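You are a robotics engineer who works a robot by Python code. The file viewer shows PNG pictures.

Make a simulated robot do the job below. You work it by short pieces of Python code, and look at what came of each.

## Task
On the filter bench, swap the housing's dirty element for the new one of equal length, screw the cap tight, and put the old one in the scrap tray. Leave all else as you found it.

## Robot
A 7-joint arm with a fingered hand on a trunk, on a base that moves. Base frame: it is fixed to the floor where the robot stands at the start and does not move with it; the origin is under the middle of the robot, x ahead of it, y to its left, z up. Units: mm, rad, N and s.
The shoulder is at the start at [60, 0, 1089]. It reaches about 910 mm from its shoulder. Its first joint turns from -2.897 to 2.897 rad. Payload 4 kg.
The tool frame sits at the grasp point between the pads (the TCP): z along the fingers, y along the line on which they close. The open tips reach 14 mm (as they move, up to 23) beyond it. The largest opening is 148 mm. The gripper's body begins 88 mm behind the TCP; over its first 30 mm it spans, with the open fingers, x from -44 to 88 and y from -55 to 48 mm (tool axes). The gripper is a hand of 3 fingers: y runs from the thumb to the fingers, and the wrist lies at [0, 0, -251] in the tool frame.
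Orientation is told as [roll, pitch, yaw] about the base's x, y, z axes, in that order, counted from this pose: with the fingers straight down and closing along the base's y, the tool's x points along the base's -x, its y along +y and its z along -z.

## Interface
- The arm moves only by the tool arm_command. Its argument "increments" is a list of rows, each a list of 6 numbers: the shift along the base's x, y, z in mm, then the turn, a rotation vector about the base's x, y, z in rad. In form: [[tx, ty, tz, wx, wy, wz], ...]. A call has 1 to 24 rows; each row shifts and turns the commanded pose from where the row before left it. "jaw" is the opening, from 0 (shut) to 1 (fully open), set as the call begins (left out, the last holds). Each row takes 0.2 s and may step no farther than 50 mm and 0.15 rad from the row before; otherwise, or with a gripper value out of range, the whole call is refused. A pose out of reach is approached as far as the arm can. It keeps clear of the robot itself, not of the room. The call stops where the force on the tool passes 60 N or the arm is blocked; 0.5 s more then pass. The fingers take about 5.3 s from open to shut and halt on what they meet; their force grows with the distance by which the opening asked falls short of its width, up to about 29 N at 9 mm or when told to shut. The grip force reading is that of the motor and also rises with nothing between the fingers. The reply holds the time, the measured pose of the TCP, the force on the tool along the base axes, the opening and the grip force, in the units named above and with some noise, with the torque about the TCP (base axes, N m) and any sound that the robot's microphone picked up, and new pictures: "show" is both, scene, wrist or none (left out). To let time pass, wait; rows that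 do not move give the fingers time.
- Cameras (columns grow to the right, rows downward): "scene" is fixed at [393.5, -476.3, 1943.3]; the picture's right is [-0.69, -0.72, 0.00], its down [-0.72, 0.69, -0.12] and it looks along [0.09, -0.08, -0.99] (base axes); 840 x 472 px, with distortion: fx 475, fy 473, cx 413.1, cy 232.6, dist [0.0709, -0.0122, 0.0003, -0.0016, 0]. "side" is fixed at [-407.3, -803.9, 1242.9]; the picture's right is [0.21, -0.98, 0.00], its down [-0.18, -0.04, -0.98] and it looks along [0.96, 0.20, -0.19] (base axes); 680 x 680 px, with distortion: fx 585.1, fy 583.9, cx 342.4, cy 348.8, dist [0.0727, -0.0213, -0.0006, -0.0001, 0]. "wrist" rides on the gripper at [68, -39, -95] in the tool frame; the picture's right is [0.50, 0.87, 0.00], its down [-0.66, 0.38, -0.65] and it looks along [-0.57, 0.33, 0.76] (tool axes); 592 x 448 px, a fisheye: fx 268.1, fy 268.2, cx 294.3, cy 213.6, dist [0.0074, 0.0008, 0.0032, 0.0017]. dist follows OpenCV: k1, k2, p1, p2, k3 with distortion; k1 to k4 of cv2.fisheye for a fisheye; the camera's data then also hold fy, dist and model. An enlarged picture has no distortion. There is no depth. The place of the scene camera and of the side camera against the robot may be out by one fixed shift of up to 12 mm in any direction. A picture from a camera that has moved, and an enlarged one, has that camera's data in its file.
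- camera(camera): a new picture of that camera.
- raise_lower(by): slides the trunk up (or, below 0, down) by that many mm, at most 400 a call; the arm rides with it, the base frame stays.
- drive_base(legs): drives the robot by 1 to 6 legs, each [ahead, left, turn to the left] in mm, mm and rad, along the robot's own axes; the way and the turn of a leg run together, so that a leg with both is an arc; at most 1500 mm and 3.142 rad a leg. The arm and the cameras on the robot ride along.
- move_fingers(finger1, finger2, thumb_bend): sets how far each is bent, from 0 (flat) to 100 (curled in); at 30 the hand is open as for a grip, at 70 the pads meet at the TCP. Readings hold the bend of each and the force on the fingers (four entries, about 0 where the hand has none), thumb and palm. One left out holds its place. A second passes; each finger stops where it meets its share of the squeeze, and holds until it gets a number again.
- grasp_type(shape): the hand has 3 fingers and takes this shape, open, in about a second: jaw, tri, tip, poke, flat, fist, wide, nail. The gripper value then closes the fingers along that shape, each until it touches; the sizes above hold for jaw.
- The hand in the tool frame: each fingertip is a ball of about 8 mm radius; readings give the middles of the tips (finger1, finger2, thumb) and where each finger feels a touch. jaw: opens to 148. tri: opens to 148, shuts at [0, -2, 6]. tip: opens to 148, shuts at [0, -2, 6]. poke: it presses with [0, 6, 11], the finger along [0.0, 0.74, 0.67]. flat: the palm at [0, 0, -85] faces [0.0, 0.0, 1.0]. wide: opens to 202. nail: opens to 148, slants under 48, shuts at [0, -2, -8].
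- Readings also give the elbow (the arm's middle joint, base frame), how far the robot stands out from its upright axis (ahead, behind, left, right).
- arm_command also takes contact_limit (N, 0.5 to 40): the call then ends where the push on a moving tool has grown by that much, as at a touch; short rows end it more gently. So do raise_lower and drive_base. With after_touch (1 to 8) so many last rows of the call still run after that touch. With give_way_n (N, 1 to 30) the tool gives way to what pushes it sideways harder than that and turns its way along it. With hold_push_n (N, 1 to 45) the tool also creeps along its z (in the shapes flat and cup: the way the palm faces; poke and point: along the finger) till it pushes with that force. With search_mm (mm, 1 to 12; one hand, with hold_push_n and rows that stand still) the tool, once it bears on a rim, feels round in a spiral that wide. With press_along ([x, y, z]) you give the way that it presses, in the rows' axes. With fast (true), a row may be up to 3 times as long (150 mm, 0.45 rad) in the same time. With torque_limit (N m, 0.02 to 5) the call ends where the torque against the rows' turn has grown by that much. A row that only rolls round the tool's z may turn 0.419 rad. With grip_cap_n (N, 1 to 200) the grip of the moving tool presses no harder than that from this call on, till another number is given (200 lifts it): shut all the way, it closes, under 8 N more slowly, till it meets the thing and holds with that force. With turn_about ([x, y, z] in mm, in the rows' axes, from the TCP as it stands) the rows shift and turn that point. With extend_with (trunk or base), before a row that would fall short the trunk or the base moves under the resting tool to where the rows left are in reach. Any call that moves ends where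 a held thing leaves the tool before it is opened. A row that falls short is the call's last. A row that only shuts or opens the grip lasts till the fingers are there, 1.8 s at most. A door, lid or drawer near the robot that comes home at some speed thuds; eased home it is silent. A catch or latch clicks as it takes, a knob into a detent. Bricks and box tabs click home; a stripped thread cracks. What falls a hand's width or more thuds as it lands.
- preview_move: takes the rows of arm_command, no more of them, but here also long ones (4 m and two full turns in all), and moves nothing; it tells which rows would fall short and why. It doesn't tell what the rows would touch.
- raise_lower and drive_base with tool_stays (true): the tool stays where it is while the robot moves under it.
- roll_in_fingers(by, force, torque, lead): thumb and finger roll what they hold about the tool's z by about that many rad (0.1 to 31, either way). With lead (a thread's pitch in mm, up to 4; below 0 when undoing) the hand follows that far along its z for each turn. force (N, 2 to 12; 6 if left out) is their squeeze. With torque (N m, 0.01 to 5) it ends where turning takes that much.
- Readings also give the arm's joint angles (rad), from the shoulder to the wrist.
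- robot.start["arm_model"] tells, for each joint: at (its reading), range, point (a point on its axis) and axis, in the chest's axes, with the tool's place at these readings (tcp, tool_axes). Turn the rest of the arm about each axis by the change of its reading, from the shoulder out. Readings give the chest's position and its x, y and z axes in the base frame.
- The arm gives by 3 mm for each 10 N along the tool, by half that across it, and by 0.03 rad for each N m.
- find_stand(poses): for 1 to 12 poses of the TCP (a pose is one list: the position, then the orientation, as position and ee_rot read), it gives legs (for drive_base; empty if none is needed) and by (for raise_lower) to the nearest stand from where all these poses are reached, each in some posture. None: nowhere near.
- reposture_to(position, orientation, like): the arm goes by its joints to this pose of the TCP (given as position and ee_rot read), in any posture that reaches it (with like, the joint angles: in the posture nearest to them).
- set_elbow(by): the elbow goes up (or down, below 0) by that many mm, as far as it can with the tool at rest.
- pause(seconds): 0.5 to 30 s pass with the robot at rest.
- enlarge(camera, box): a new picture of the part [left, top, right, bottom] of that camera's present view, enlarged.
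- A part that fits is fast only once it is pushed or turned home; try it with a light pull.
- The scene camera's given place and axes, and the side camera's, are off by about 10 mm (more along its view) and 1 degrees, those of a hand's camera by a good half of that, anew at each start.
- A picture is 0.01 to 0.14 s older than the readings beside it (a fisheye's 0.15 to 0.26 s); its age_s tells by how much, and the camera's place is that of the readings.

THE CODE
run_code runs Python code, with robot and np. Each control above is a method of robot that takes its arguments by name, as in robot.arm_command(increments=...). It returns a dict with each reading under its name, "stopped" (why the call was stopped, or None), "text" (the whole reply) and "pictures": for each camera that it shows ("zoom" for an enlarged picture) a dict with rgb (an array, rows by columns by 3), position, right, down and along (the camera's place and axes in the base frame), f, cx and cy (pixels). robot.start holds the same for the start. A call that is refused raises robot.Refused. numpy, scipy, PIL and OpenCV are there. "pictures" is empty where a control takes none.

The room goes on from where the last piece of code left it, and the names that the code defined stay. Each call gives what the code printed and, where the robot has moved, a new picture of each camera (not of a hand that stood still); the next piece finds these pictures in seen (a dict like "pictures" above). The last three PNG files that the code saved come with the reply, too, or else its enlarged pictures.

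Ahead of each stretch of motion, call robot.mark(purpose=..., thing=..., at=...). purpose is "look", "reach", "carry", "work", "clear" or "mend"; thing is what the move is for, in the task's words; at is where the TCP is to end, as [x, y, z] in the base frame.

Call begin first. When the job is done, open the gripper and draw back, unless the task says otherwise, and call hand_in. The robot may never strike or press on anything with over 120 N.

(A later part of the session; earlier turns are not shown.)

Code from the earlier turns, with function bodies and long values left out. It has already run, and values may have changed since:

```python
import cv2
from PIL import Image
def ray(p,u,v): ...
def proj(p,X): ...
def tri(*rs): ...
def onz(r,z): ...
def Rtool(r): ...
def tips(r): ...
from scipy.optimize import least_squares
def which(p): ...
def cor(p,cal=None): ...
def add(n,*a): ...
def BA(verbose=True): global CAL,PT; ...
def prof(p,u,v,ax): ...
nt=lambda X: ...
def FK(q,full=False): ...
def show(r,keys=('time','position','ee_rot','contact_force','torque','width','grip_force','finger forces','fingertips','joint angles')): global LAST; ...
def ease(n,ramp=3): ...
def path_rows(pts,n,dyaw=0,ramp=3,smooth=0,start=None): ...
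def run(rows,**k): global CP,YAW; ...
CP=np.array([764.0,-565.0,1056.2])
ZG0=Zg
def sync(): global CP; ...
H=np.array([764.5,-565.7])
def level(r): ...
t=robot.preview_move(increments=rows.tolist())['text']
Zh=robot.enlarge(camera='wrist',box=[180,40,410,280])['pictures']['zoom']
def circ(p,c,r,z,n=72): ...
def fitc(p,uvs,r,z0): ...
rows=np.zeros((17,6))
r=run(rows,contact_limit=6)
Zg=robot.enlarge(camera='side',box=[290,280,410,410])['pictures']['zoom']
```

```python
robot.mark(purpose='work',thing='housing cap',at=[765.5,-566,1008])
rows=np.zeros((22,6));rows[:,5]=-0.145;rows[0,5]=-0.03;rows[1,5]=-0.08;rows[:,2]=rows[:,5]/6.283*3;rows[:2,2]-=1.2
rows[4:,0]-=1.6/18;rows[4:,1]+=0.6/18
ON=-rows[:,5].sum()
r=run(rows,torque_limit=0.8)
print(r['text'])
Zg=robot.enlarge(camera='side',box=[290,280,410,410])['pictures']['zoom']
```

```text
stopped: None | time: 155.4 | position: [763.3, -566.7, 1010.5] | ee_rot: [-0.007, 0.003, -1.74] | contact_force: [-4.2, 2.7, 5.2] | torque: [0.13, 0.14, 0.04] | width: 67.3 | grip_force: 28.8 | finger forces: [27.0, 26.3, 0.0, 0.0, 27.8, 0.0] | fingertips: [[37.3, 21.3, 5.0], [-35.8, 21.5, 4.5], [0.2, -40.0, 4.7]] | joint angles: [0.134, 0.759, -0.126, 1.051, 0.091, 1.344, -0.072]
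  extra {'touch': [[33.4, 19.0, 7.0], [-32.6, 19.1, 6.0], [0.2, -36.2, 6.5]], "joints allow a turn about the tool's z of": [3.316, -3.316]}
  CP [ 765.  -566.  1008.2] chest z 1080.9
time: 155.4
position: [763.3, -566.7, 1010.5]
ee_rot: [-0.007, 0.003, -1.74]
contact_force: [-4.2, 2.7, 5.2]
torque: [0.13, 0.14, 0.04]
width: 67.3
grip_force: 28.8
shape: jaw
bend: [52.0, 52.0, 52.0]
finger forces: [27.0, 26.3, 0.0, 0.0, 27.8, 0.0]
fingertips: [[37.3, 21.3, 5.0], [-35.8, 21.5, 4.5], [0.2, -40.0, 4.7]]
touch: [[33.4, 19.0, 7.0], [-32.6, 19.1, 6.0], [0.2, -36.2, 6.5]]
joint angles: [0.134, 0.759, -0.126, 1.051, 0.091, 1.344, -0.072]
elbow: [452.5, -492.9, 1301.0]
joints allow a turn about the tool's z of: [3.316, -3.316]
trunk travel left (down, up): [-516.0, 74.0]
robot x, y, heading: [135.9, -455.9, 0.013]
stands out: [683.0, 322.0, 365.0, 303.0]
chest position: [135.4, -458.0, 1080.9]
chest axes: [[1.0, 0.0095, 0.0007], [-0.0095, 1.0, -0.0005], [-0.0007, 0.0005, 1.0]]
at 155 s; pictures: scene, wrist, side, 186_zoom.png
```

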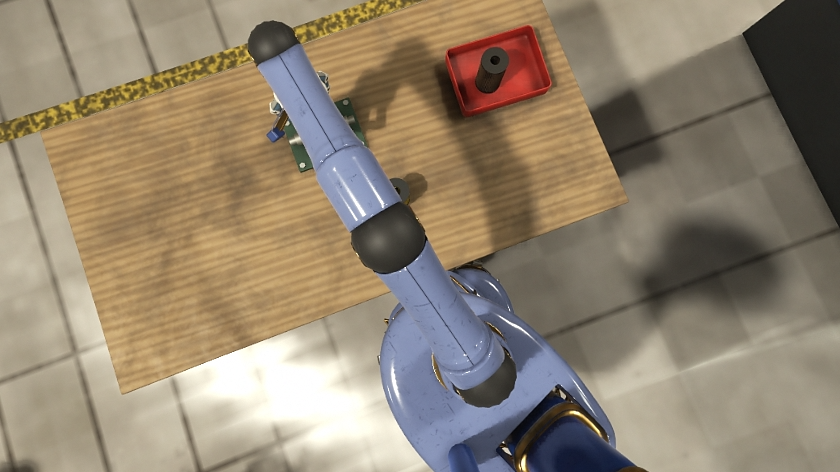

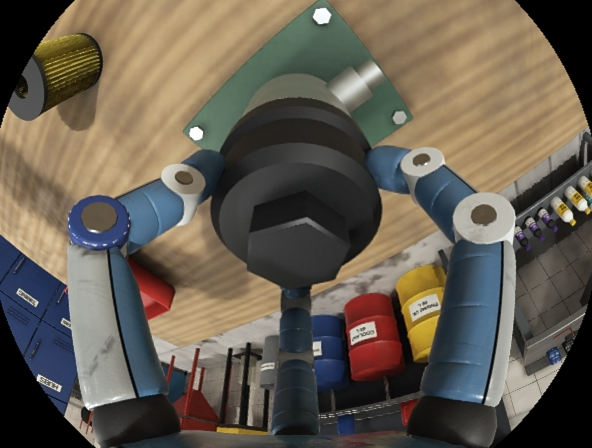

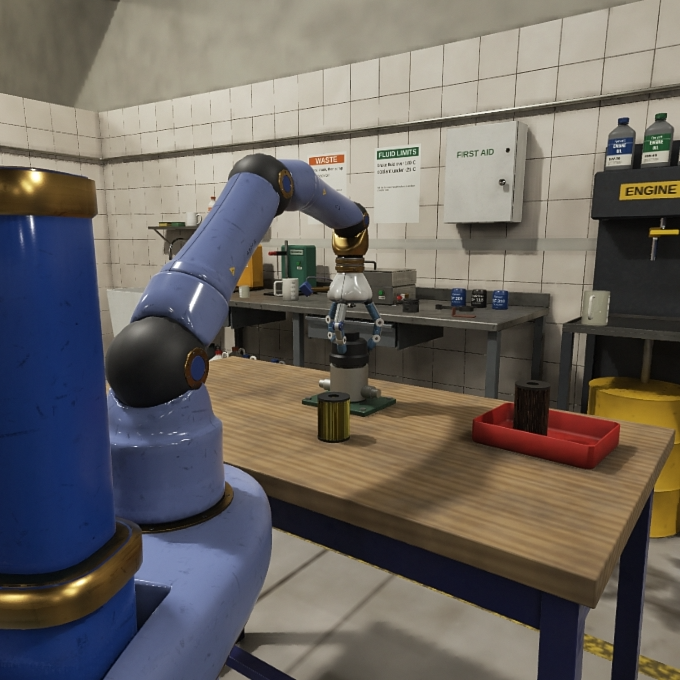

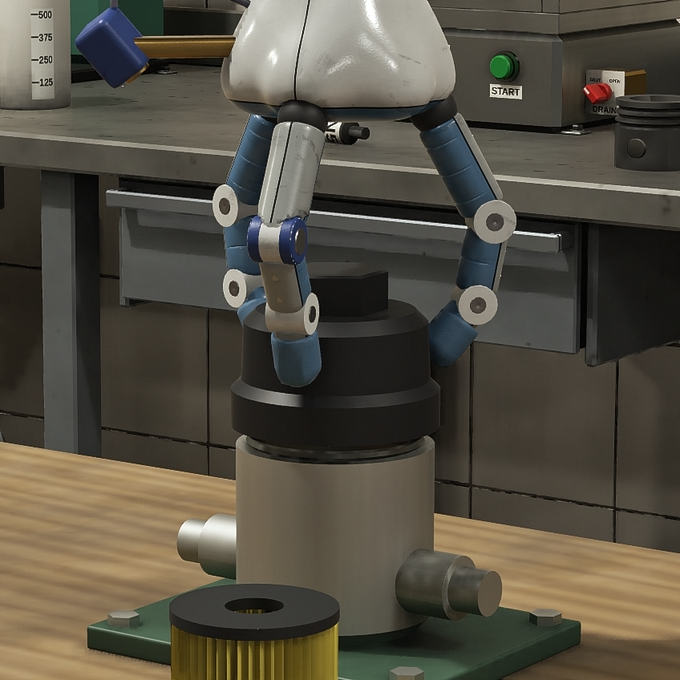

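```python
def allow(r=None): return (r or LAST)["joints allow a turn about the tool's z of"]
def screw(a,push=0,tl=0.8,dxy=(0,0)):
    global ON
    n=int(np.ceil(a/0.148));rows=np.zeros((n,6));rows[:,5]=-a/n;rows[:,2]=rows[:,5]/6.283*3;rows[:2,2]-=push/2
    rows[:,0]=dxy[0]/n;rows[:,1]=dxy[1]/n
    y0=LAST['ee_rot'][2]
    r=run(rows,torque_limit=tl)
    ON+=(y0-r['ee_rot'][2]+0.3)%(2*np.pi)-0.3
    print('  ON',round(ON,2),round(ON/6.283,3))
    return r
r=screw(3.22)
assert not r['stopped']
robot.mark(purpose='work',thing='housing cap',at=[765,-566,1005])
r=run(np.zeros((1,6)),jaw=0.63)
assert r['width']>80
rows=np.zeros((17,6));rows[:,5]=np.diff(ease(17,2))*6.33
print(robot.preview_move(increments=rows.tolist())['text'])
r=run(rows)
r=run(np.zeros((1,6)),jaw=0.0)
assert r['grip_force']>22
r=screw(3.2,push=0.8,dxy=(-0.7,0))
if not r['stopped']: r=screw(3.15)
Zg=robot.enlarge(camera='side',box=[290,280,410,410])['pictures']['zoom']
```

```text
stopped: None | time: 160.1 | position: [766.3, -566.7, 1008.4] | ee_rot: [-0.008, 0.003, 1.32] | contact_force: [0.0, 4.1, 6.7] | torque: [-0.05, -0.15, -0.01] | width: 67.4 | grip_force: 29.0 | finger forces: [28.8, 29.1, 0.0, 0.0, 24.8, 0.0] | fingertips: [[36.4, 21.1, 4.6], [-36.3, 22.3, 4.4], [-0.2, -40.0, 4.7]] | joint angles: [-0.162, 0.85, -0.737, 1.068, 0.536, 1.395, 2.923]
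  extra {'touch': [[32.4, 20.0, 6.5], [-31.4, 18.9, 6.6], [-0.3, -35.9, 6.1]], "joints allow a turn about the tool's z of": [0.175, -6.283]}
  CP [ 765.  -566.  1006.6] chest z 1081.0
  ON 6.23 0.992
stopped: None | time: 162.3 | position: [766.5, -566.3, 1008.5] | ee_rot: [-0.009, 0.004, 1.319] | contact_force: [-0.3, 0.1, -0.8] | torque: [-0.02, 0.02, 0.0] | width: 91.7 | grip_force: 0.1 | finger forces: [0.0, 0.0, 0.1, 0.1, 0.1, 0.0] | fingertips: [[46.7, 27.0, 5.6], [-46.5, 27.8, 5.9], [-0.1, -54.1, 5.7]] | joint angles: [-0.168, 0.845, -0.738, 1.077, 0.536, 1.386, 2.925]
  extra {'mean force': [-0.27, 0.06, 0.01], "joints allow a turn about the tool's z of": [0.175, -6.283]}
  CP [ 765.  -566.  1006.6] chest z 1081.4
every row is in reach
fingertips at the last pose, as now bent (base frame): [[729.0, -608.0, 999.0], [747.0, -515.0, 999.0], [818.0, -578.0, 999.0]]
stopped: None | time: 166.1 | position: [766.7, -566.7, 1005.2] | ee_rot: [-0.002, 0.005, 1.367] | contact_force: [-0.3, -0.1, 0.6] | torque: [0.01, -0.01, 0.04] | width: 91.7 | grip_force: 0.1 | finger forces: [0.0, 0.0, 0.1, 0.0, 0.0, 0.1] | fingertips: [[46.7, 27.0, 5.6], [-46.9, 27.8, 5.6], [-0.1, -54.1, 5.7]] | joint angles: [0.461, 0.806, 0.527, 1.066, -0.386, 1.358, -2.923]
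  extra {"joints allow a turn about the tool's z of": [6.283, -0.175]}
  CP [ 765.  -566.  1006.6] chest z 1081.4
stopped: None | time: 167.8 | position: [767.0, -566.4, 1004.7] | ee_rot: [-0.001, 0.003, 1.365] | contact_force: [1.2, 0.3, -0.1] | torque: [0.01, 0.07, -0.05] | width: 68.5 | grip_force: 29.3 | finger forces: [24.8, 25.7, 0.1, 0.1, 25.6, 0.0] | fingertips: [[36.9, 21.1, 5.3], [-36.3, 21.8, 5.1], [0.8, -41.0, 5.2]] | joint angles: [0.461, 0.808, 0.525, 1.065, -0.384, 1.36, -2.923]
  extra {'mean force': [0.01, 0.18, 0.0], 'touch': [[32.2, 18.8, 5.7], [-33.3, 18.3, 6.4], [0.4, -36.3, 5.1]], "joints allow a turn about the tool's z of": [6.283, -0.175]}
  CP [ 765.  -566.  1006.6] chest z 1081.4
stopped: None | time: 172.6 | position: [762.7, -566.3, 1002.5] | ee_rot: [0.0, 0.006, -1.832] | contact_force: [-4.0, 1.9, -0.2] | torque: [-0.07, 0.01, 0.05] | width: 68.0 | grip_force: 28.8 | finger forces: [24.7, 26.8, 0.1, 0.0, 29.7, 0.0] | fingertips: [[36.0, 21.0, 5.0], [-37.1, 20.9, 5.2], [0.8, -41.0, 5.2]] | joint angles: [0.145, 0.756, -0.103, 1.077, 0.08, 1.314, 0.03]
  extra {'touch': [[32.7, 19.3, 6.2], [-33.1, 17.8, 5.3], [0.8, -36.5, 6.0]], "joints allow a turn about the tool's z of": [3.316, -3.316]}
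  CP [ 764.3 -566.  1004.3] chest z 1081.4
  ON 9.43 1.501
stopped: None | time: 177.3 | position: [766.1, -565.9, 1001.0] | ee_rot: [-0.003, 0.003, 1.299] | contact_force: [0.4, 1.3, 3.4] | torque: [0.06, 0.06, 0.03] | width: 68.3 | grip_force: 29.3 | finger forces: [28.0, 28.1, 0.1, 0.0, 26.3, 0.0] | fingertips: [[36.0, 21.0, 5.0], [-37.1, 20.9, 5.2], [0.8, -41.0, 5.2]] | joint angles: [-0.154, 0.85, -0.712, 1.08, 0.522, 1.375, 2.95]
  extra {'touch': [[32.1, 19.0, 5.6], [-33.3, 19.1, 5.8], [0.4, -35.8, 6.1]], "joints allow a turn about the tool's z of": [0.175, -6.283]}
  CP [ 764.3 -566.  1002.8] chest z 1081.4
  ON 12.58 2.003
at 177 s; pictures: scene, wrist, side, 195_zoom.png
```

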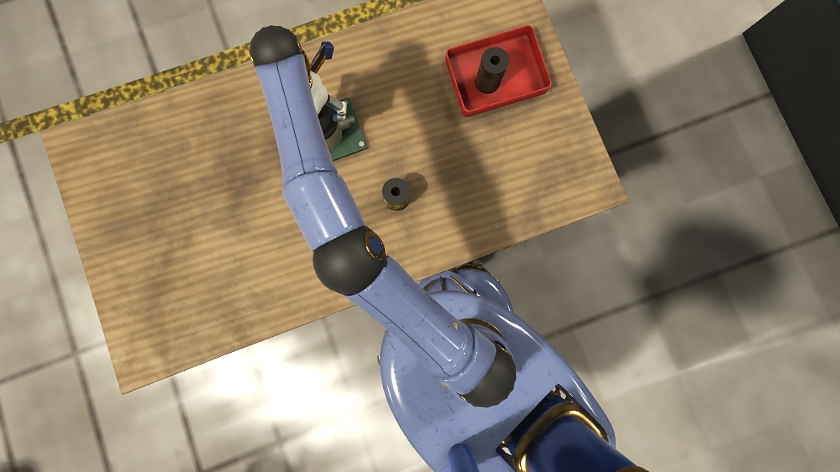

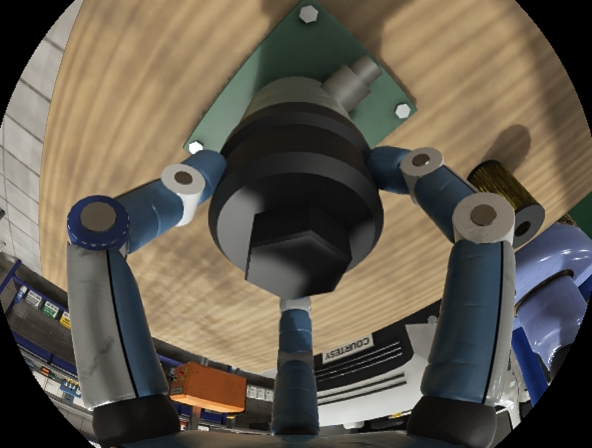

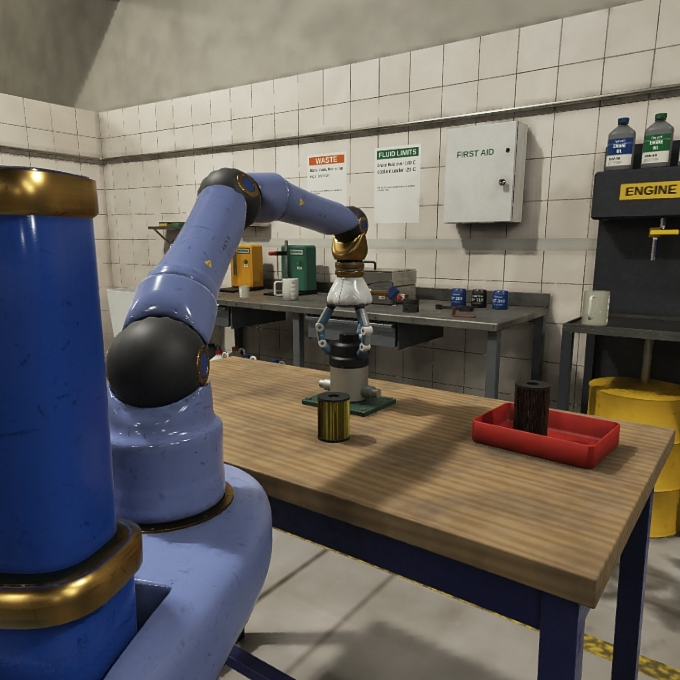

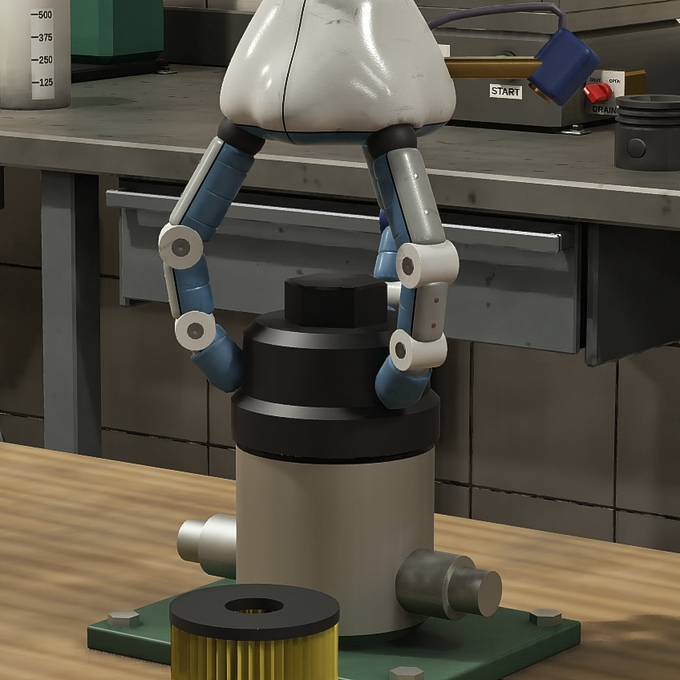

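```python
robot.mark(purpose='work',thing='housing cap',at=[765,-566,1000])
r=run(np.zeros((1,6)),jaw=0.63)
assert r['width']>80
rows=np.zeros((17,6));rows[:,5]=np.diff(ease(17,2))*6.37
print(robot.preview_move(increments=rows.tolist())['text'])
r=run(rows)
dz=float(np.clip(1003.5-r['position'][2],-3,4))
r=run([[0,0,dz,0,0,0]]+[[0]*6]*6,jaw=0.0)
assert r['grip_force']>22
W3=robot.camera(camera='wrist')['pictures']['wrist']
r=screw(3.5,push=1.0)
if not r['stopped']:
    w=[.148]*13+[.12,.1,.08]+[.06]*8
    y0=r['ee_rot'][2]
    r=run([[0,0,-a/6.283*3,0,0,-a] for a in w],torque_limit=0.8)
    ON+=(y0-r['ee_rot'][2]+0.3)%(2*np.pi)-0.3
print(ON,ON/6.283,r['text'])
Zg=robot.enlarge(camera='side',box=[290,280,410,410])['pictures']['zoom']
```

```text
stopped: None | time: 178.6 | position: [765.9, -567.0, 999.1] | ee_rot: [-0.003, 0.001, 1.302] | contact_force: [0.1, -0.4, -0.8] | torque: [-0.02, 0.01, -0.03] | width: 92.5 | grip_force: 0.0 | finger forces: [0.1, 0.1, 0.1, 0.1, 0.0, 0.1] | fingertips: [[46.7, 28.3, 5.6], [-46.6, 27.6, 6.1], [0.0, -53.9, 6.1]] | joint angles: [-0.154, 0.85, -0.71, 1.084, 0.522, 1.37, 2.944]
  extra {'mean force': [-0.07, 0.02, 1.48], "joints allow a turn about the tool's z of": [0.175, -6.283]}
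  CP [ 764.3 -566.  1002.8] chest z 1081.4
every row is in reach
fingertips at the last pose, as now bent (base frame): [[729.0, -608.0, 994.0], [746.0, -516.0, 994.0], [818.0, -577.0, 995.0]]
stopped: None | time: 182.4 | position: [765.4, -566.6, 998.7] | ee_rot: [0.001, 0.004, 1.395] | contact_force: [0.7, -0.2, 0.8] | torque: [0.03, 0.0, -0.04] | width: 92.5 | grip_force: 0.1 | finger forces: [0.1, 0.0, 0.0, 0.1, 0.1, 0.0] | fingertips: [[46.7, 28.3, 5.6], [-46.6, 27.6, 6.1], [0.0, -53.9, 6.1]] | joint angles: [0.468, 0.81, 0.534, 1.08, -0.391, 1.344, -2.944]
  extra {"joints allow a turn about the tool's z of": [6.283, -0.175]}
  CP [ 764.3 -566.  1002.8] chest z 1081.3
stopped: None | time: 184.0 | position: [766.0, -567.8, 1002.7] | ee_rot: [-0.001, 0.004, 1.387] | contact_force: [1.0, 0.7, -0.1] | torque: [-0.01, 0.02, -0.04] | width: 68.1 | grip_force: 28.8 | finger forces: [24.2, 24.2, 0.0, 0.0, 24.7, 0.1] | fingertips: [[35.5, 20.5, 5.2], [-37.0, 21.3, 4.3], [-0.2, -40.5, 5.5]] | joint angles: [0.466, 0.808, 0.534, 1.073, -0.389, 1.353, -2.939]
  extra {'mean force': [0.1, -0.06, -0.07], 'touch': [[32.9, 19.0, 5.8], [-33.6, 19.7, 5.8], [1.0, -35.2, 6.5]], "joints allow a turn about the tool's z of": [6.283, -0.175]}
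  CP [ 764.3 -566.  1006.8] chest z 1081.3
stopped: None | time: 189.1 | position: [763.9, -566.5, 1001.4] | ee_rot: [-0.003, 0.007, -2.115] | contact_force: [-3.4, 4.5, 1.9] | torque: [-0.05, 0.02, 0.07] | width: 68.2 | grip_force: 29.4 | finger forces: [24.4, 26.8, 0.0, 0.1, 30.7, 0.0] | fingertips: [[35.5, 20.5, 5.2], [-36.4, 20.3, 5.4], [-0.2, -40.5, 5.5]] | joint angles: [0.119, 0.761, -0.157, 1.08, 0.12, 1.311, 0.291]
  extra {'touch': [[32.5, 18.4, 6.0], [-32.5, 17.7, 6.5], [0.0, -36.8, 5.6]], "joints allow a turn about the tool's z of": [2.967, -3.665]}
  CP [ 764.3 -566.  1004.1] chest z 1081.3
  ON 16.08 2.56
stopped: None | time: 194.2 | position: [764.0, -565.4, 998.9] | ee_rot: [-0.004, 0.003, 1.476] | contact_force: [2.0, 0.8, 1.1] | torque: [0.01, -0.02, 0.4] | width: 68.1 | grip_force: 28.5 | finger forces: [28.5, 24.5, 0.1, 0.1, 29.3, 0.0] | fingertips: [[36.9, 18.4, 5.6], [-36.3, 20.0, 4.8], [-0.2, -40.5, 5.5]] | joint angles: [-0.141, 0.84, -0.679, 1.086, 0.496, 1.365, 2.782]
  extra {'touch': [[33.8, 16.4, 5.2], [-31.5, 19.5, 5.6], [0.5, -36.2, 5.4]], "joints allow a turn about the tool's z of": [0.349, -6.283]}
  CP [ 764.3 -566.  1002.8] chest z 1081.3
18.776555921538755 2.988469826760903 time: 194.2
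position: [764.0, -565.4, 998.9]
ee_rot: [-0.004, 0.003, 1.476]
contact_force: [2.0, 0.8, 1.1]
torque: [0.01, -0.02, 0.4]
width: 68.1
grip_force: 28.5
shape: jaw
bend: [52.0, 52.0, 51.0]
finger forces: [28.5, 24.5, 0.1, 0.1, 29.3, 0.0]
fingertips: [[36.9, 18.4, 5.6], [-36.3, 20.0, 4.8], [-0.2, -40.5, 5.5]]
touch: [[33.8, 16.4, 5.2], [-31.5, 19.5, 5.6], [0.5, -36.2, 5.4]]
joint angles: [-0.141, 0.84, -0.679, 1.086, 0.496, 1.365, 2.782]
elbow: [466.7, -439.3, 1282.5]
joints allow a turn about the tool's z of: [0.349, -6.283]
trunk travel left (down, up): [-516.0, 74.0]
robot x, y, heading: [135.9, -455.9, 0.013]
stands out: [706.0, 322.0, 365.0, 303.0]
chest position: [137.2, -459.1, 1081.3]
chest axes: [[1.0, 0.0094, -0.0001], [-0.0094, 1.0, -0.0002], [0.0001, 0.0002, 1.0]]
at 194 s; pictures: scene, wrist, side, 204_zoom.png
```

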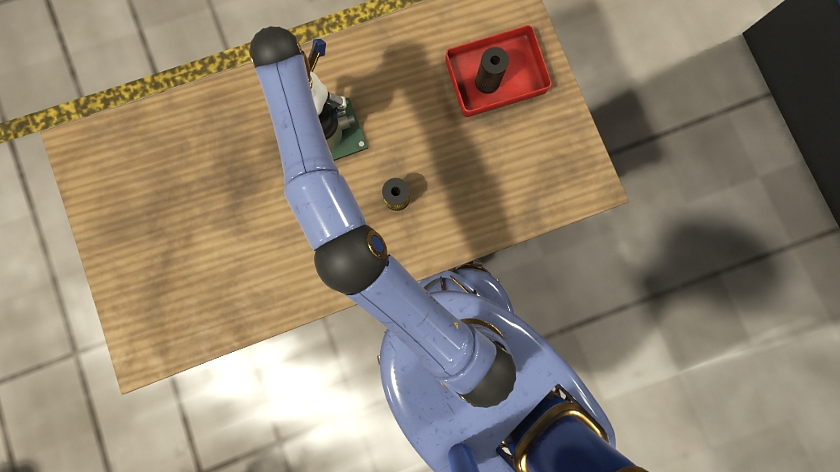

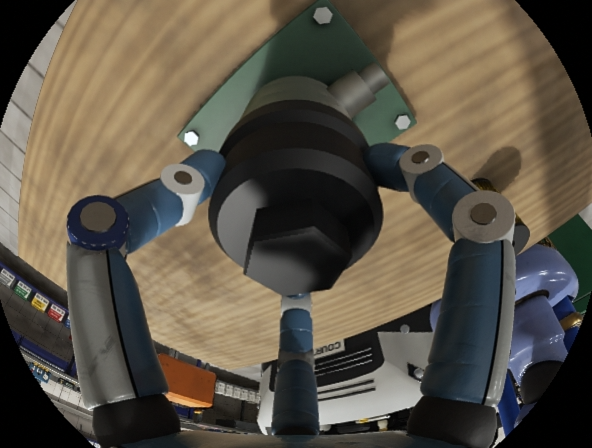

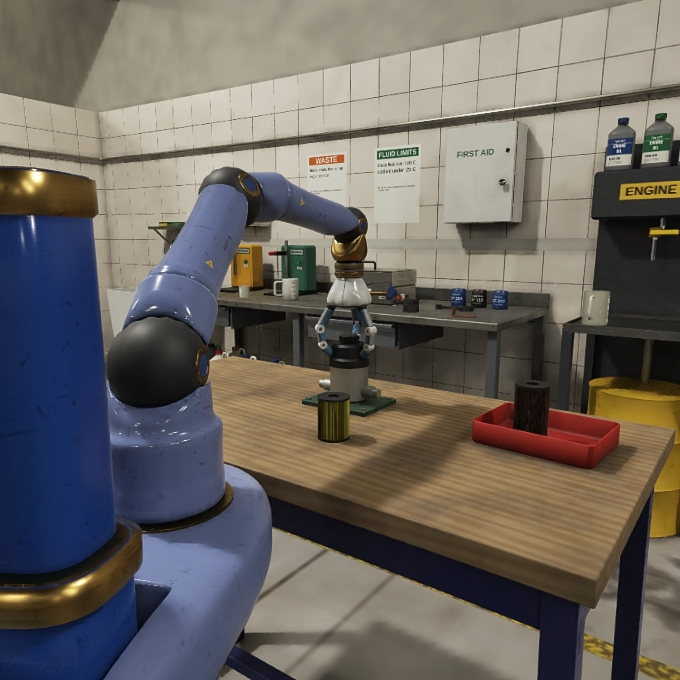

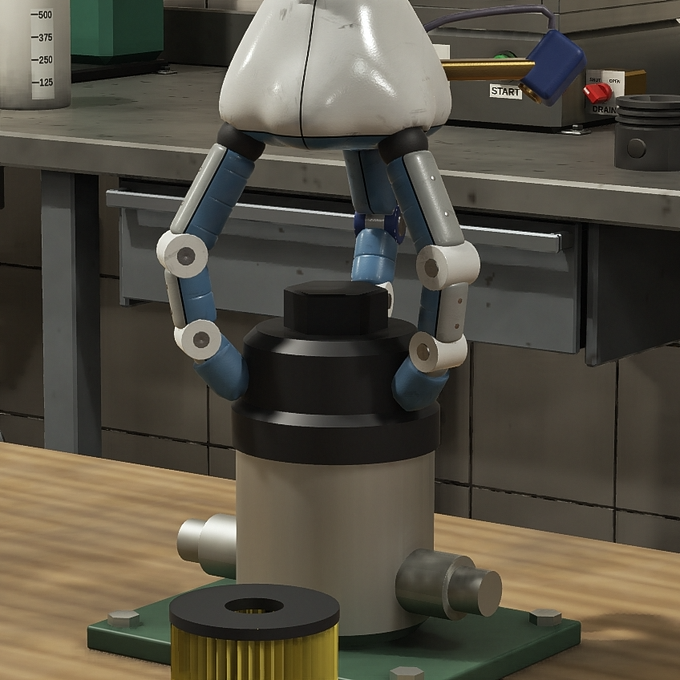

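```python
WT0=seen['wrist']
r=run([[0,0,0,0,0,-0.03]]*8+[[0]*6]*2,torque_limit=1.0)
print(r['text'])
Zg=robot.enlarge(camera='side',box=[290,280,410,410])['pictures']['zoom']
```

```text
stopped: stopped in row 9: the torque grew by the amount asked; the commanded pose is now the measured one | time: 196.7 | position: [765.3, -564.9, 998.7] | ee_rot: [-0.003, 0.005, 1.314] | contact_force: [-1.8, 1.4, 0.9] | torque: [-0.01, 0.01, 1.06] | width: 68.1 | grip_force: 29.7 | finger forces: [28.6, 26.5, 0.0, 0.0, 28.2, 0.0] | fingertips: [[39.2, 17.9, 4.9], [-34.2, 21.8, 5.0], [-0.2, -40.5, 5.5]] | joint angles: [-0.157, 0.852, -0.709, 1.08, 0.518, 1.374, 2.941]
  extra {'touch': [[35.3, 16.5, 6.2], [-29.8, 20.2, 6.2], [0.5, -36.1, 5.3]], "joints allow a turn about the tool's z of": [0.175, -6.283], 'stopped in row 9': 'the torque grew by the amount asked; the commanded pose is now the measured one'}
  CP [ 765.3 -564.9  998.7] chest z 1081.3
time: 196.7
position: [765.3, -564.9, 998.7]
ee_rot: [-0.003, 0.005, 1.314]
contact_force: [-1.8, 1.4, 0.9]
torque: [-0.01, 0.01, 1.06]
width: 68.1
grip_force: 29.7
shape: jaw
bend: [51.0, 53.0, 51.0]
finger forces: [28.6, 26.5, 0.0, 0.0, 28.2, 0.0]
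fingertips: [[39.2, 17.9, 4.9], [-34.2, 21.8, 5.0], [-0.2, -40.5, 5.5]]
touch: [[35.3, 16.5, 6.2], [-29.8, 20.2, 6.2], [0.5, -36.1, 5.3]]
joint angles: [-0.157, 0.852, -0.709, 1.08, 0.518, 1.374, 2.941]
elbow: [468.9, -438.0, 1279.2]
joints allow a turn about the tool's z of: [0.175, -6.283]
trunk travel left (down, up): [-516.0, 74.0]
robot x, y, heading: [135.9, -456.1, 0.013]
stands out: [706.0, 322.0, 365.0, 303.0]
chest position: [137.0, -459.2, 1081.3]
chest axes: [[1.0, 0.0087, 0.0001], [-0.0087, 1.0, -0.0002], [-0.0001, 0.0002, 1.0]]
stopped in row 9: the torque grew by the amount asked; the commanded pose is now the measured one
at 197 s; pictures: scene, wrist, side, 207_zoom.png
```

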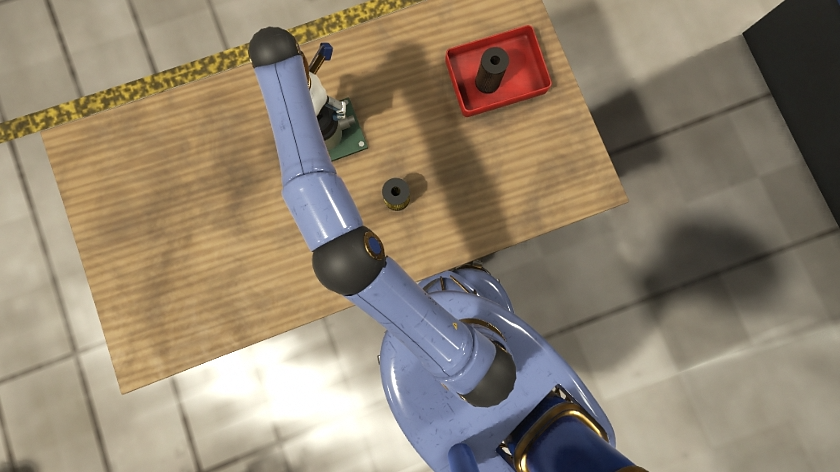

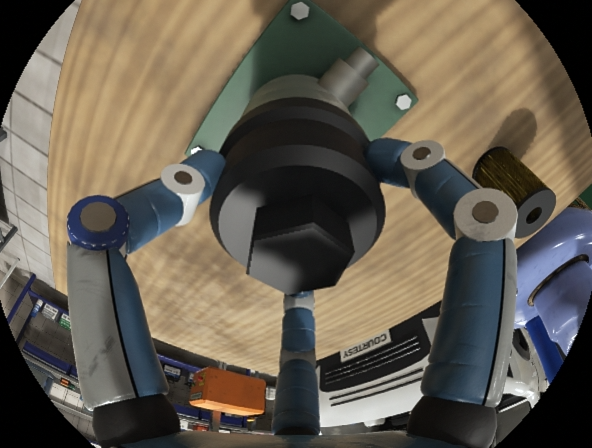

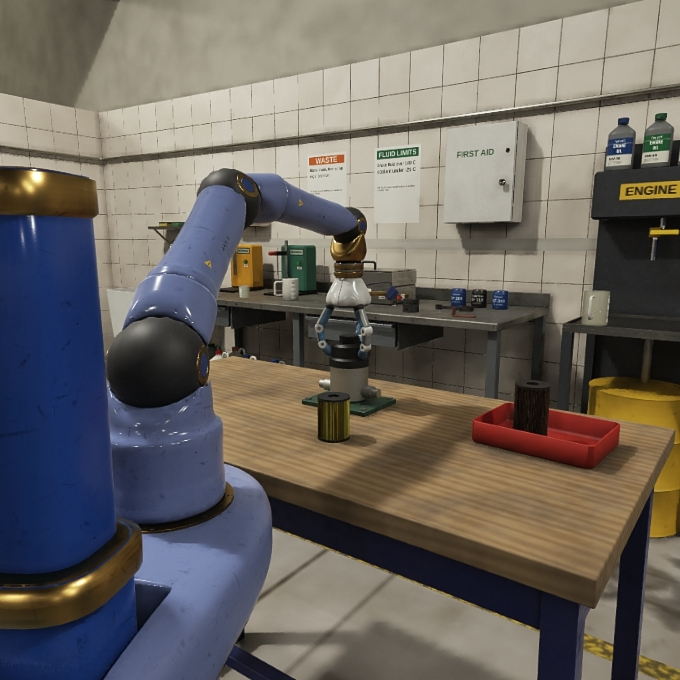

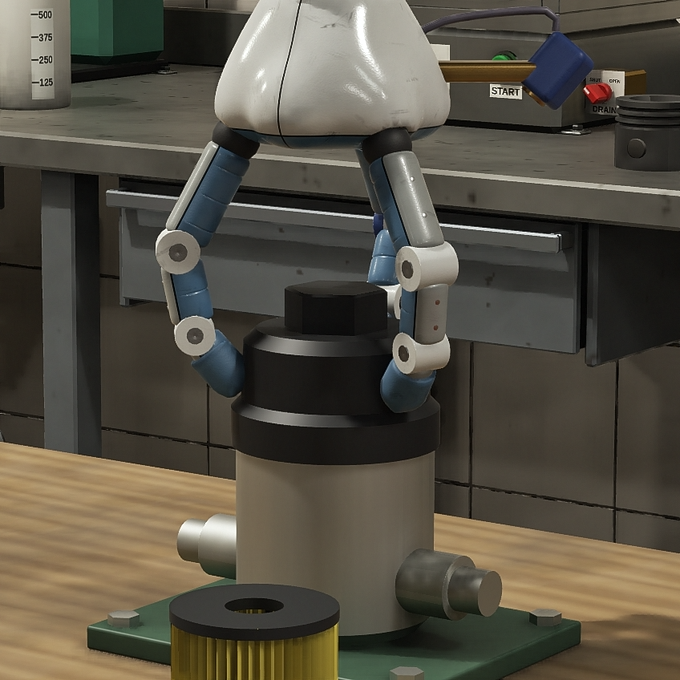

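```python
import glob
f=sorted(glob.glob('**/204_zoom.png',recursive=True)+glob.glob('/workdir/runs/start0/204_zoom.png'));print(f)
A0=ZG0['rgb'];A2=Zg['rgb'];A1=np.array(Image.open(f[0]).convert('RGB')) if f else A2
a=np.concatenate([x[270:345,275:400] for x in (A0,A1,A2)],0)
Image.fromarray(cv2.resize((255*np.clip(a/130.,0,1)**0.7).astype(np.uint8),None,fx=5,fy=4,interpolation=cv2.INTER_CUBIC)).save('a.png')
def edge(A,u0,u1,v0,v1):
    g=(A[v0:v1,u0:u1].astype(float).mean(2)).mean(1);d=np.diff(g);i=np.argmax(abs(d));w=abs(d[i-2:i+3]);return round(v0+(np.arange(i-2,i+3)@w)/w.sum(),2)
for A in (A0,A1,A2): print([edge(A,u,u+10,452,474) for u in (300,315,330,345,360)])
Zh=robot.enlarge(camera='wrist',box=[220,170,380,310])['pictures']['zoom']
b=np.concatenate([w['rgb'][190:305,230:370] for w in (W3,WT0,seen['wrist'])],1)
Image.fromarray(cv2.resize((255*np.clip(b/160.,0,1)**0.7).astype(np.uint8),None,fx=3.5,fy=3.5,interpolation=cv2.INTER_CUBIC)).save('b.png')
```

```text
['pics/204_zoom.png']
[np.float64(463.3), np.float64(464.0), np.float64(464.14), np.float64(464.05), np.float64(463.36)]
[np.float64(463.26), np.float64(463.92), np.float64(464.12), np.float64(464.02), np.float64(463.27)]
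[np.float64(463.29), np.float64(464.03), np.float64(464.11), np.float64(464.03), np.float64(463.35)]
at 197 s; pictures: a.png, b.png
```

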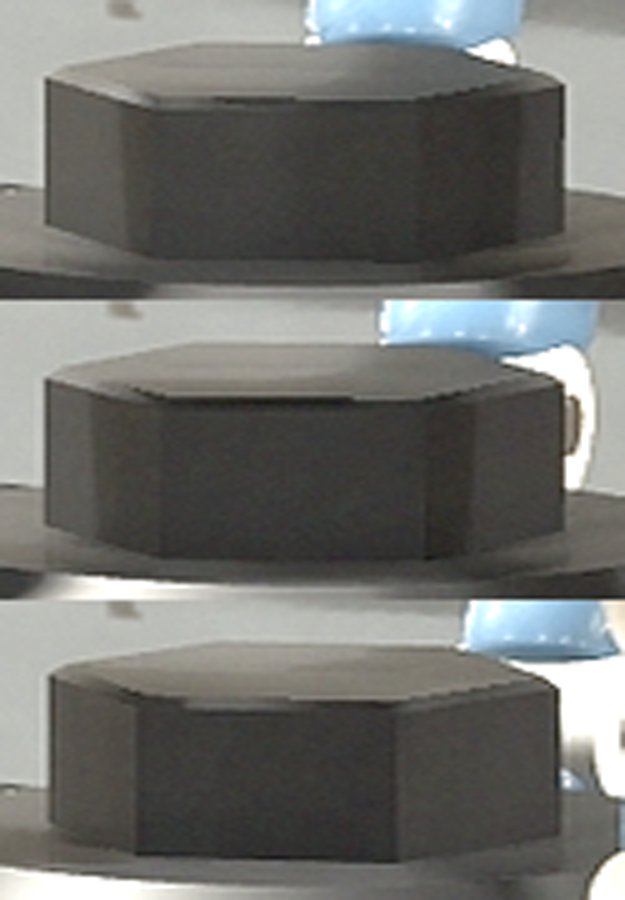

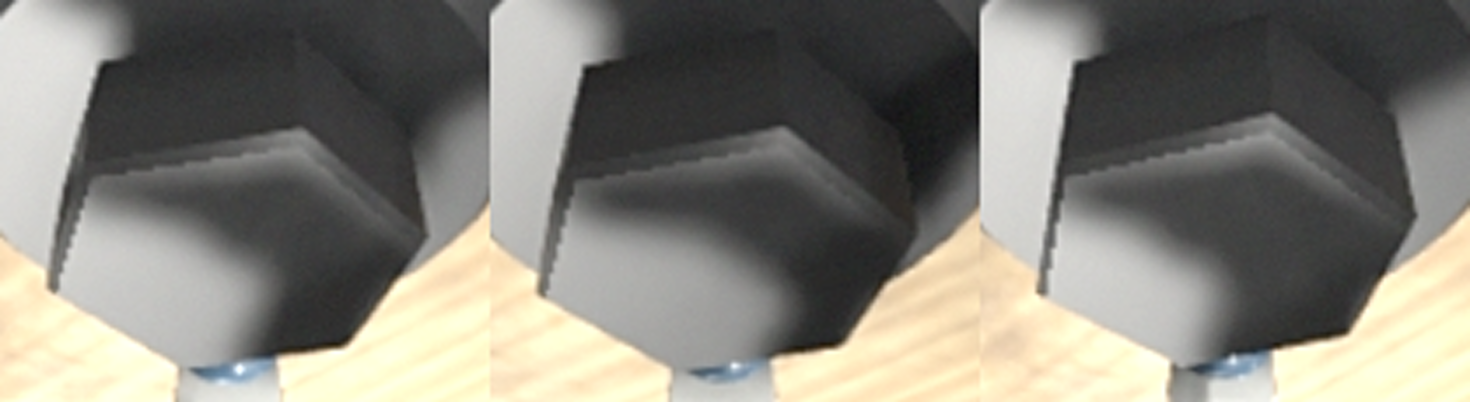

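```python
def edges(A):
    out=[]
    for u in range(255,415):
        g=A[440:478,u].astype(float).mean(1);d=np.diff(g);i=int(np.argmax(d))
        lo=g[i-4:i-2].mean();hi=g[i+4:i+6].mean()
        out.append(440+i+4-((g[i-2:i+4]-lo)/(hi-lo)).sum())
    return np.array(out)
e0,e1,e2=map(edges,(A0,A1,A2))
for e in (e1,e2):
    d=e-e0;d=d[abs(d)<1];print(len(d),d.mean(),d.std()/len(d)**.5,'mm',d.mean()/2.45,'rad',d.mean()/2.45/3*6.283)
```

```text
160 -0.10658878940993759 0.01117691144383423 mm -0.043505628330586764 rad -0.09111528760035888
160 -0.003561141123911682 0.00803763095076844 mm -0.0014535269893517068 rad -0.003044170024698925
at 197 s; pictures: none, as the robot has not moved
```

```python
robot.mark(purpose='clear',thing='housing cap',at=[700,-620,1115])
r=run(np.zeros((1,6)),jaw=0.72);sync()
assert r['width']>90
rows=path_rows([[CP[0],CP[1],1075],[700,-620,1115]],10,dyaw=0.0,smooth=22)
print(robot.preview_move(increments=rows.tolist())['text'])
r=run(rows,jaw=1.0)
ZA=robot.enlarge(camera='side',box=[290,280,410,410])['pictures']['zoom']
d=edges(ZA['rgb'])-e0;d=d[abs(d)<1];print('cap vs start mm',d.mean()/2.45,len(d))
ZB=robot.enlarge(camera='side',box=[290,310,640,490])['pictures']['zoom']
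ZC=robot.enlarge(camera='scene',box=[260,10,580,220])['pictures']['zoom']
```

```text
stopped: None | time: 198.2 | position: [766.1, -565.2, 998.8] | ee_rot: [-0.002, 0.005, 1.28] | contact_force: [-0.1, 0.1, 0.7] | torque: [0.01, 0.0, -0.02] | width: 103.5 | grip_force: 0.0 | finger forces: [0.1, 0.0, 0.0, 0.0, 0.1, 0.0] | fingertips: [[52.7, 29.7, 6.1], [-52.8, 31.1, 6.6], [0.7, -60.9, 5.9]] | joint angles: [-0.155, 0.853, -0.714, 1.08, 0.524, 1.375, 2.971]
  extra {'mean force': [-0.38, 0.96, 0.4], "joints allow a turn about the tool's z of": [0.175, -6.283]}
  CP [ 765.3 -564.9  998.7] chest z 1081.3
every row is in reach
fingertips at the last pose, as now bent (base frame): [[656.0, -662.0, 1110.0], [685.0, -560.0, 1109.0], [758.0, -638.0, 1110.0]]
stopped: None | time: 200.7 | position: [700.9, -619.8, 1114.1] | ee_rot: [-0.002, 0.003, 1.28] | contact_force: [0.5, -0.3, -0.1] | torque: [-0.02, 0.01, -0.03] | width: 147.0 | grip_force: 0.0 | finger forces: [0.0, 0.0, 0.1, 0.1, 0.0, 0.0] | fingertips: [[71.5, 41.0, 5.9], [-71.3, 41.1, 5.3], [-0.4, -82.1, 6.0]] | joint angles: [-0.103, 0.635, -0.775, 1.1, 0.428, 1.557, 2.871]
  extra {"joints allow a turn about the tool's z of": [0.175, -6.283]}
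  CP [ 700. -620. 1115.] chest z 1081.3
cap vs start mm -0.0008133460142558396 160
at 201 s; pictures: scene, wrist, side, 213_zoom.png, 214_zoom.png, 215_zoom.png
```

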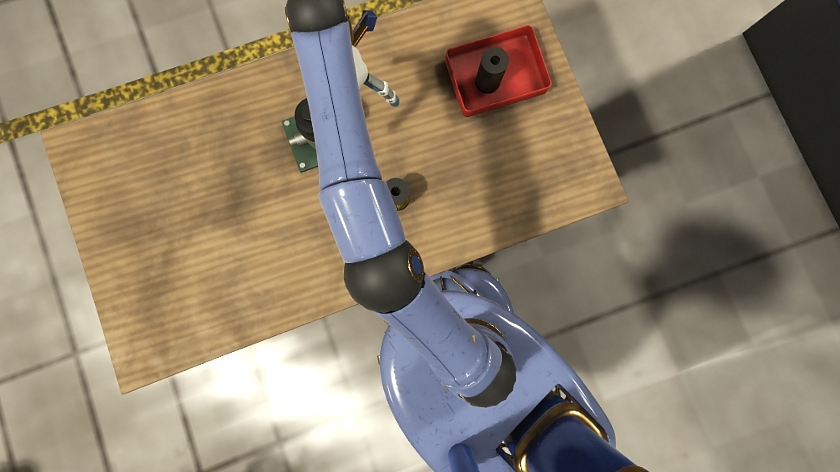

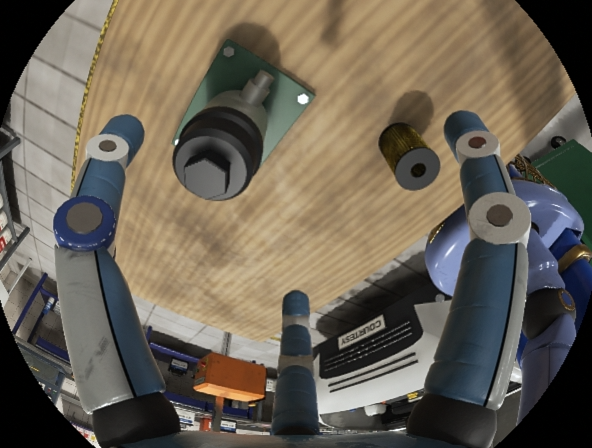

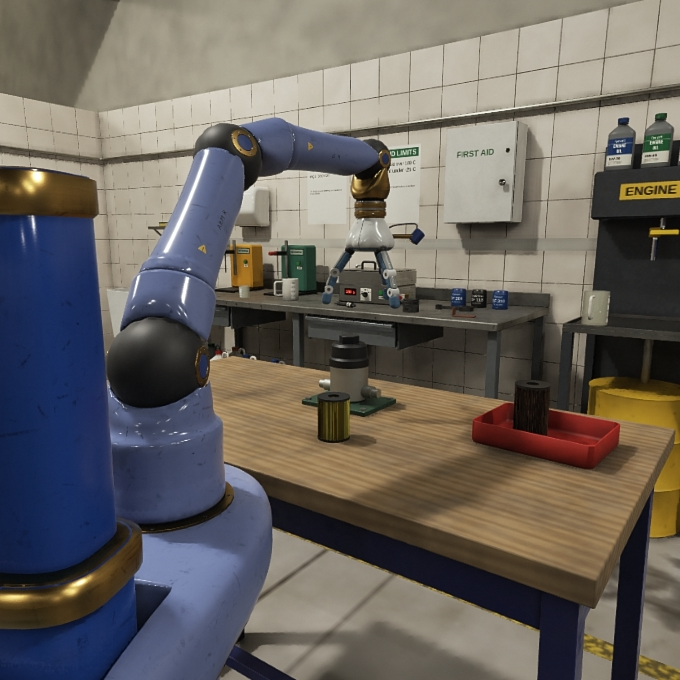

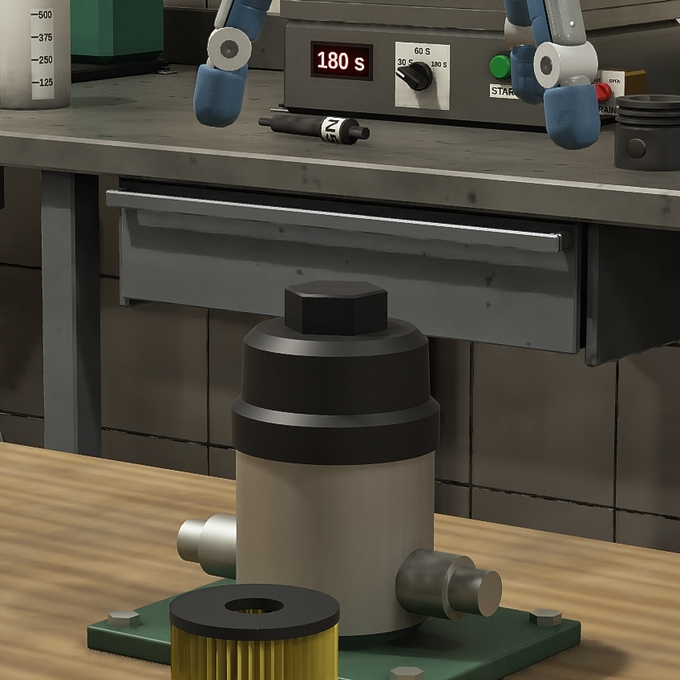

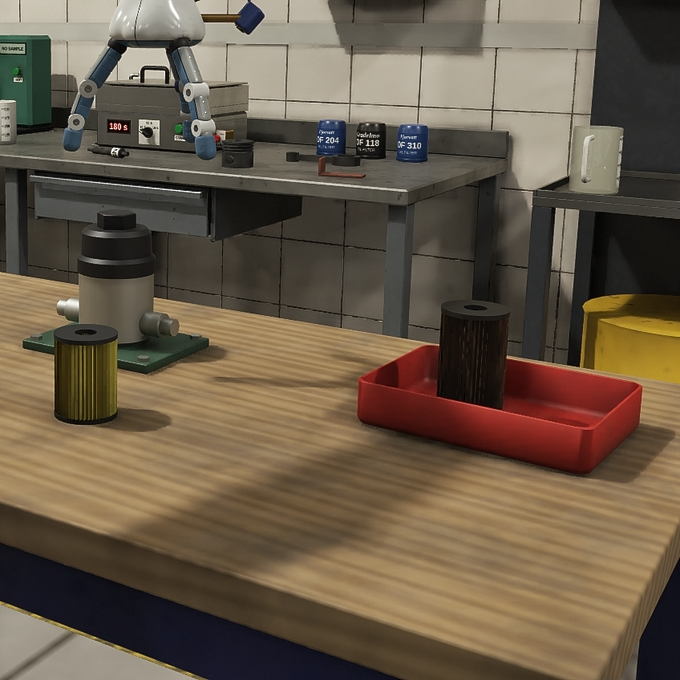

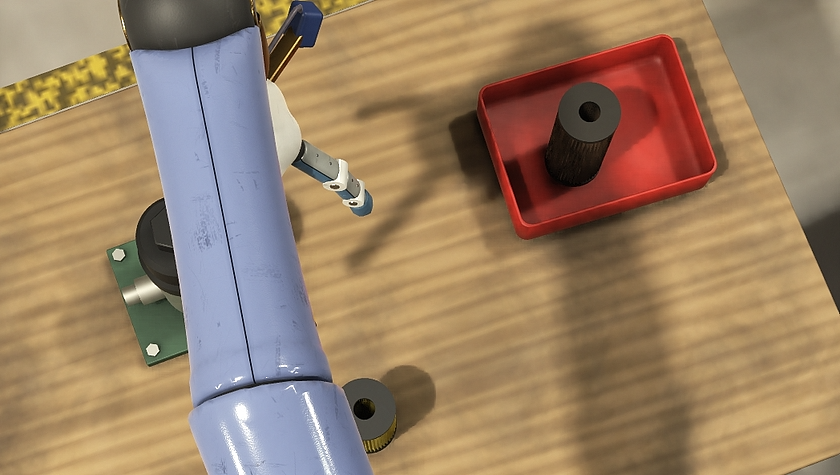

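Request:
hand_in()

```text
Handed in.
```

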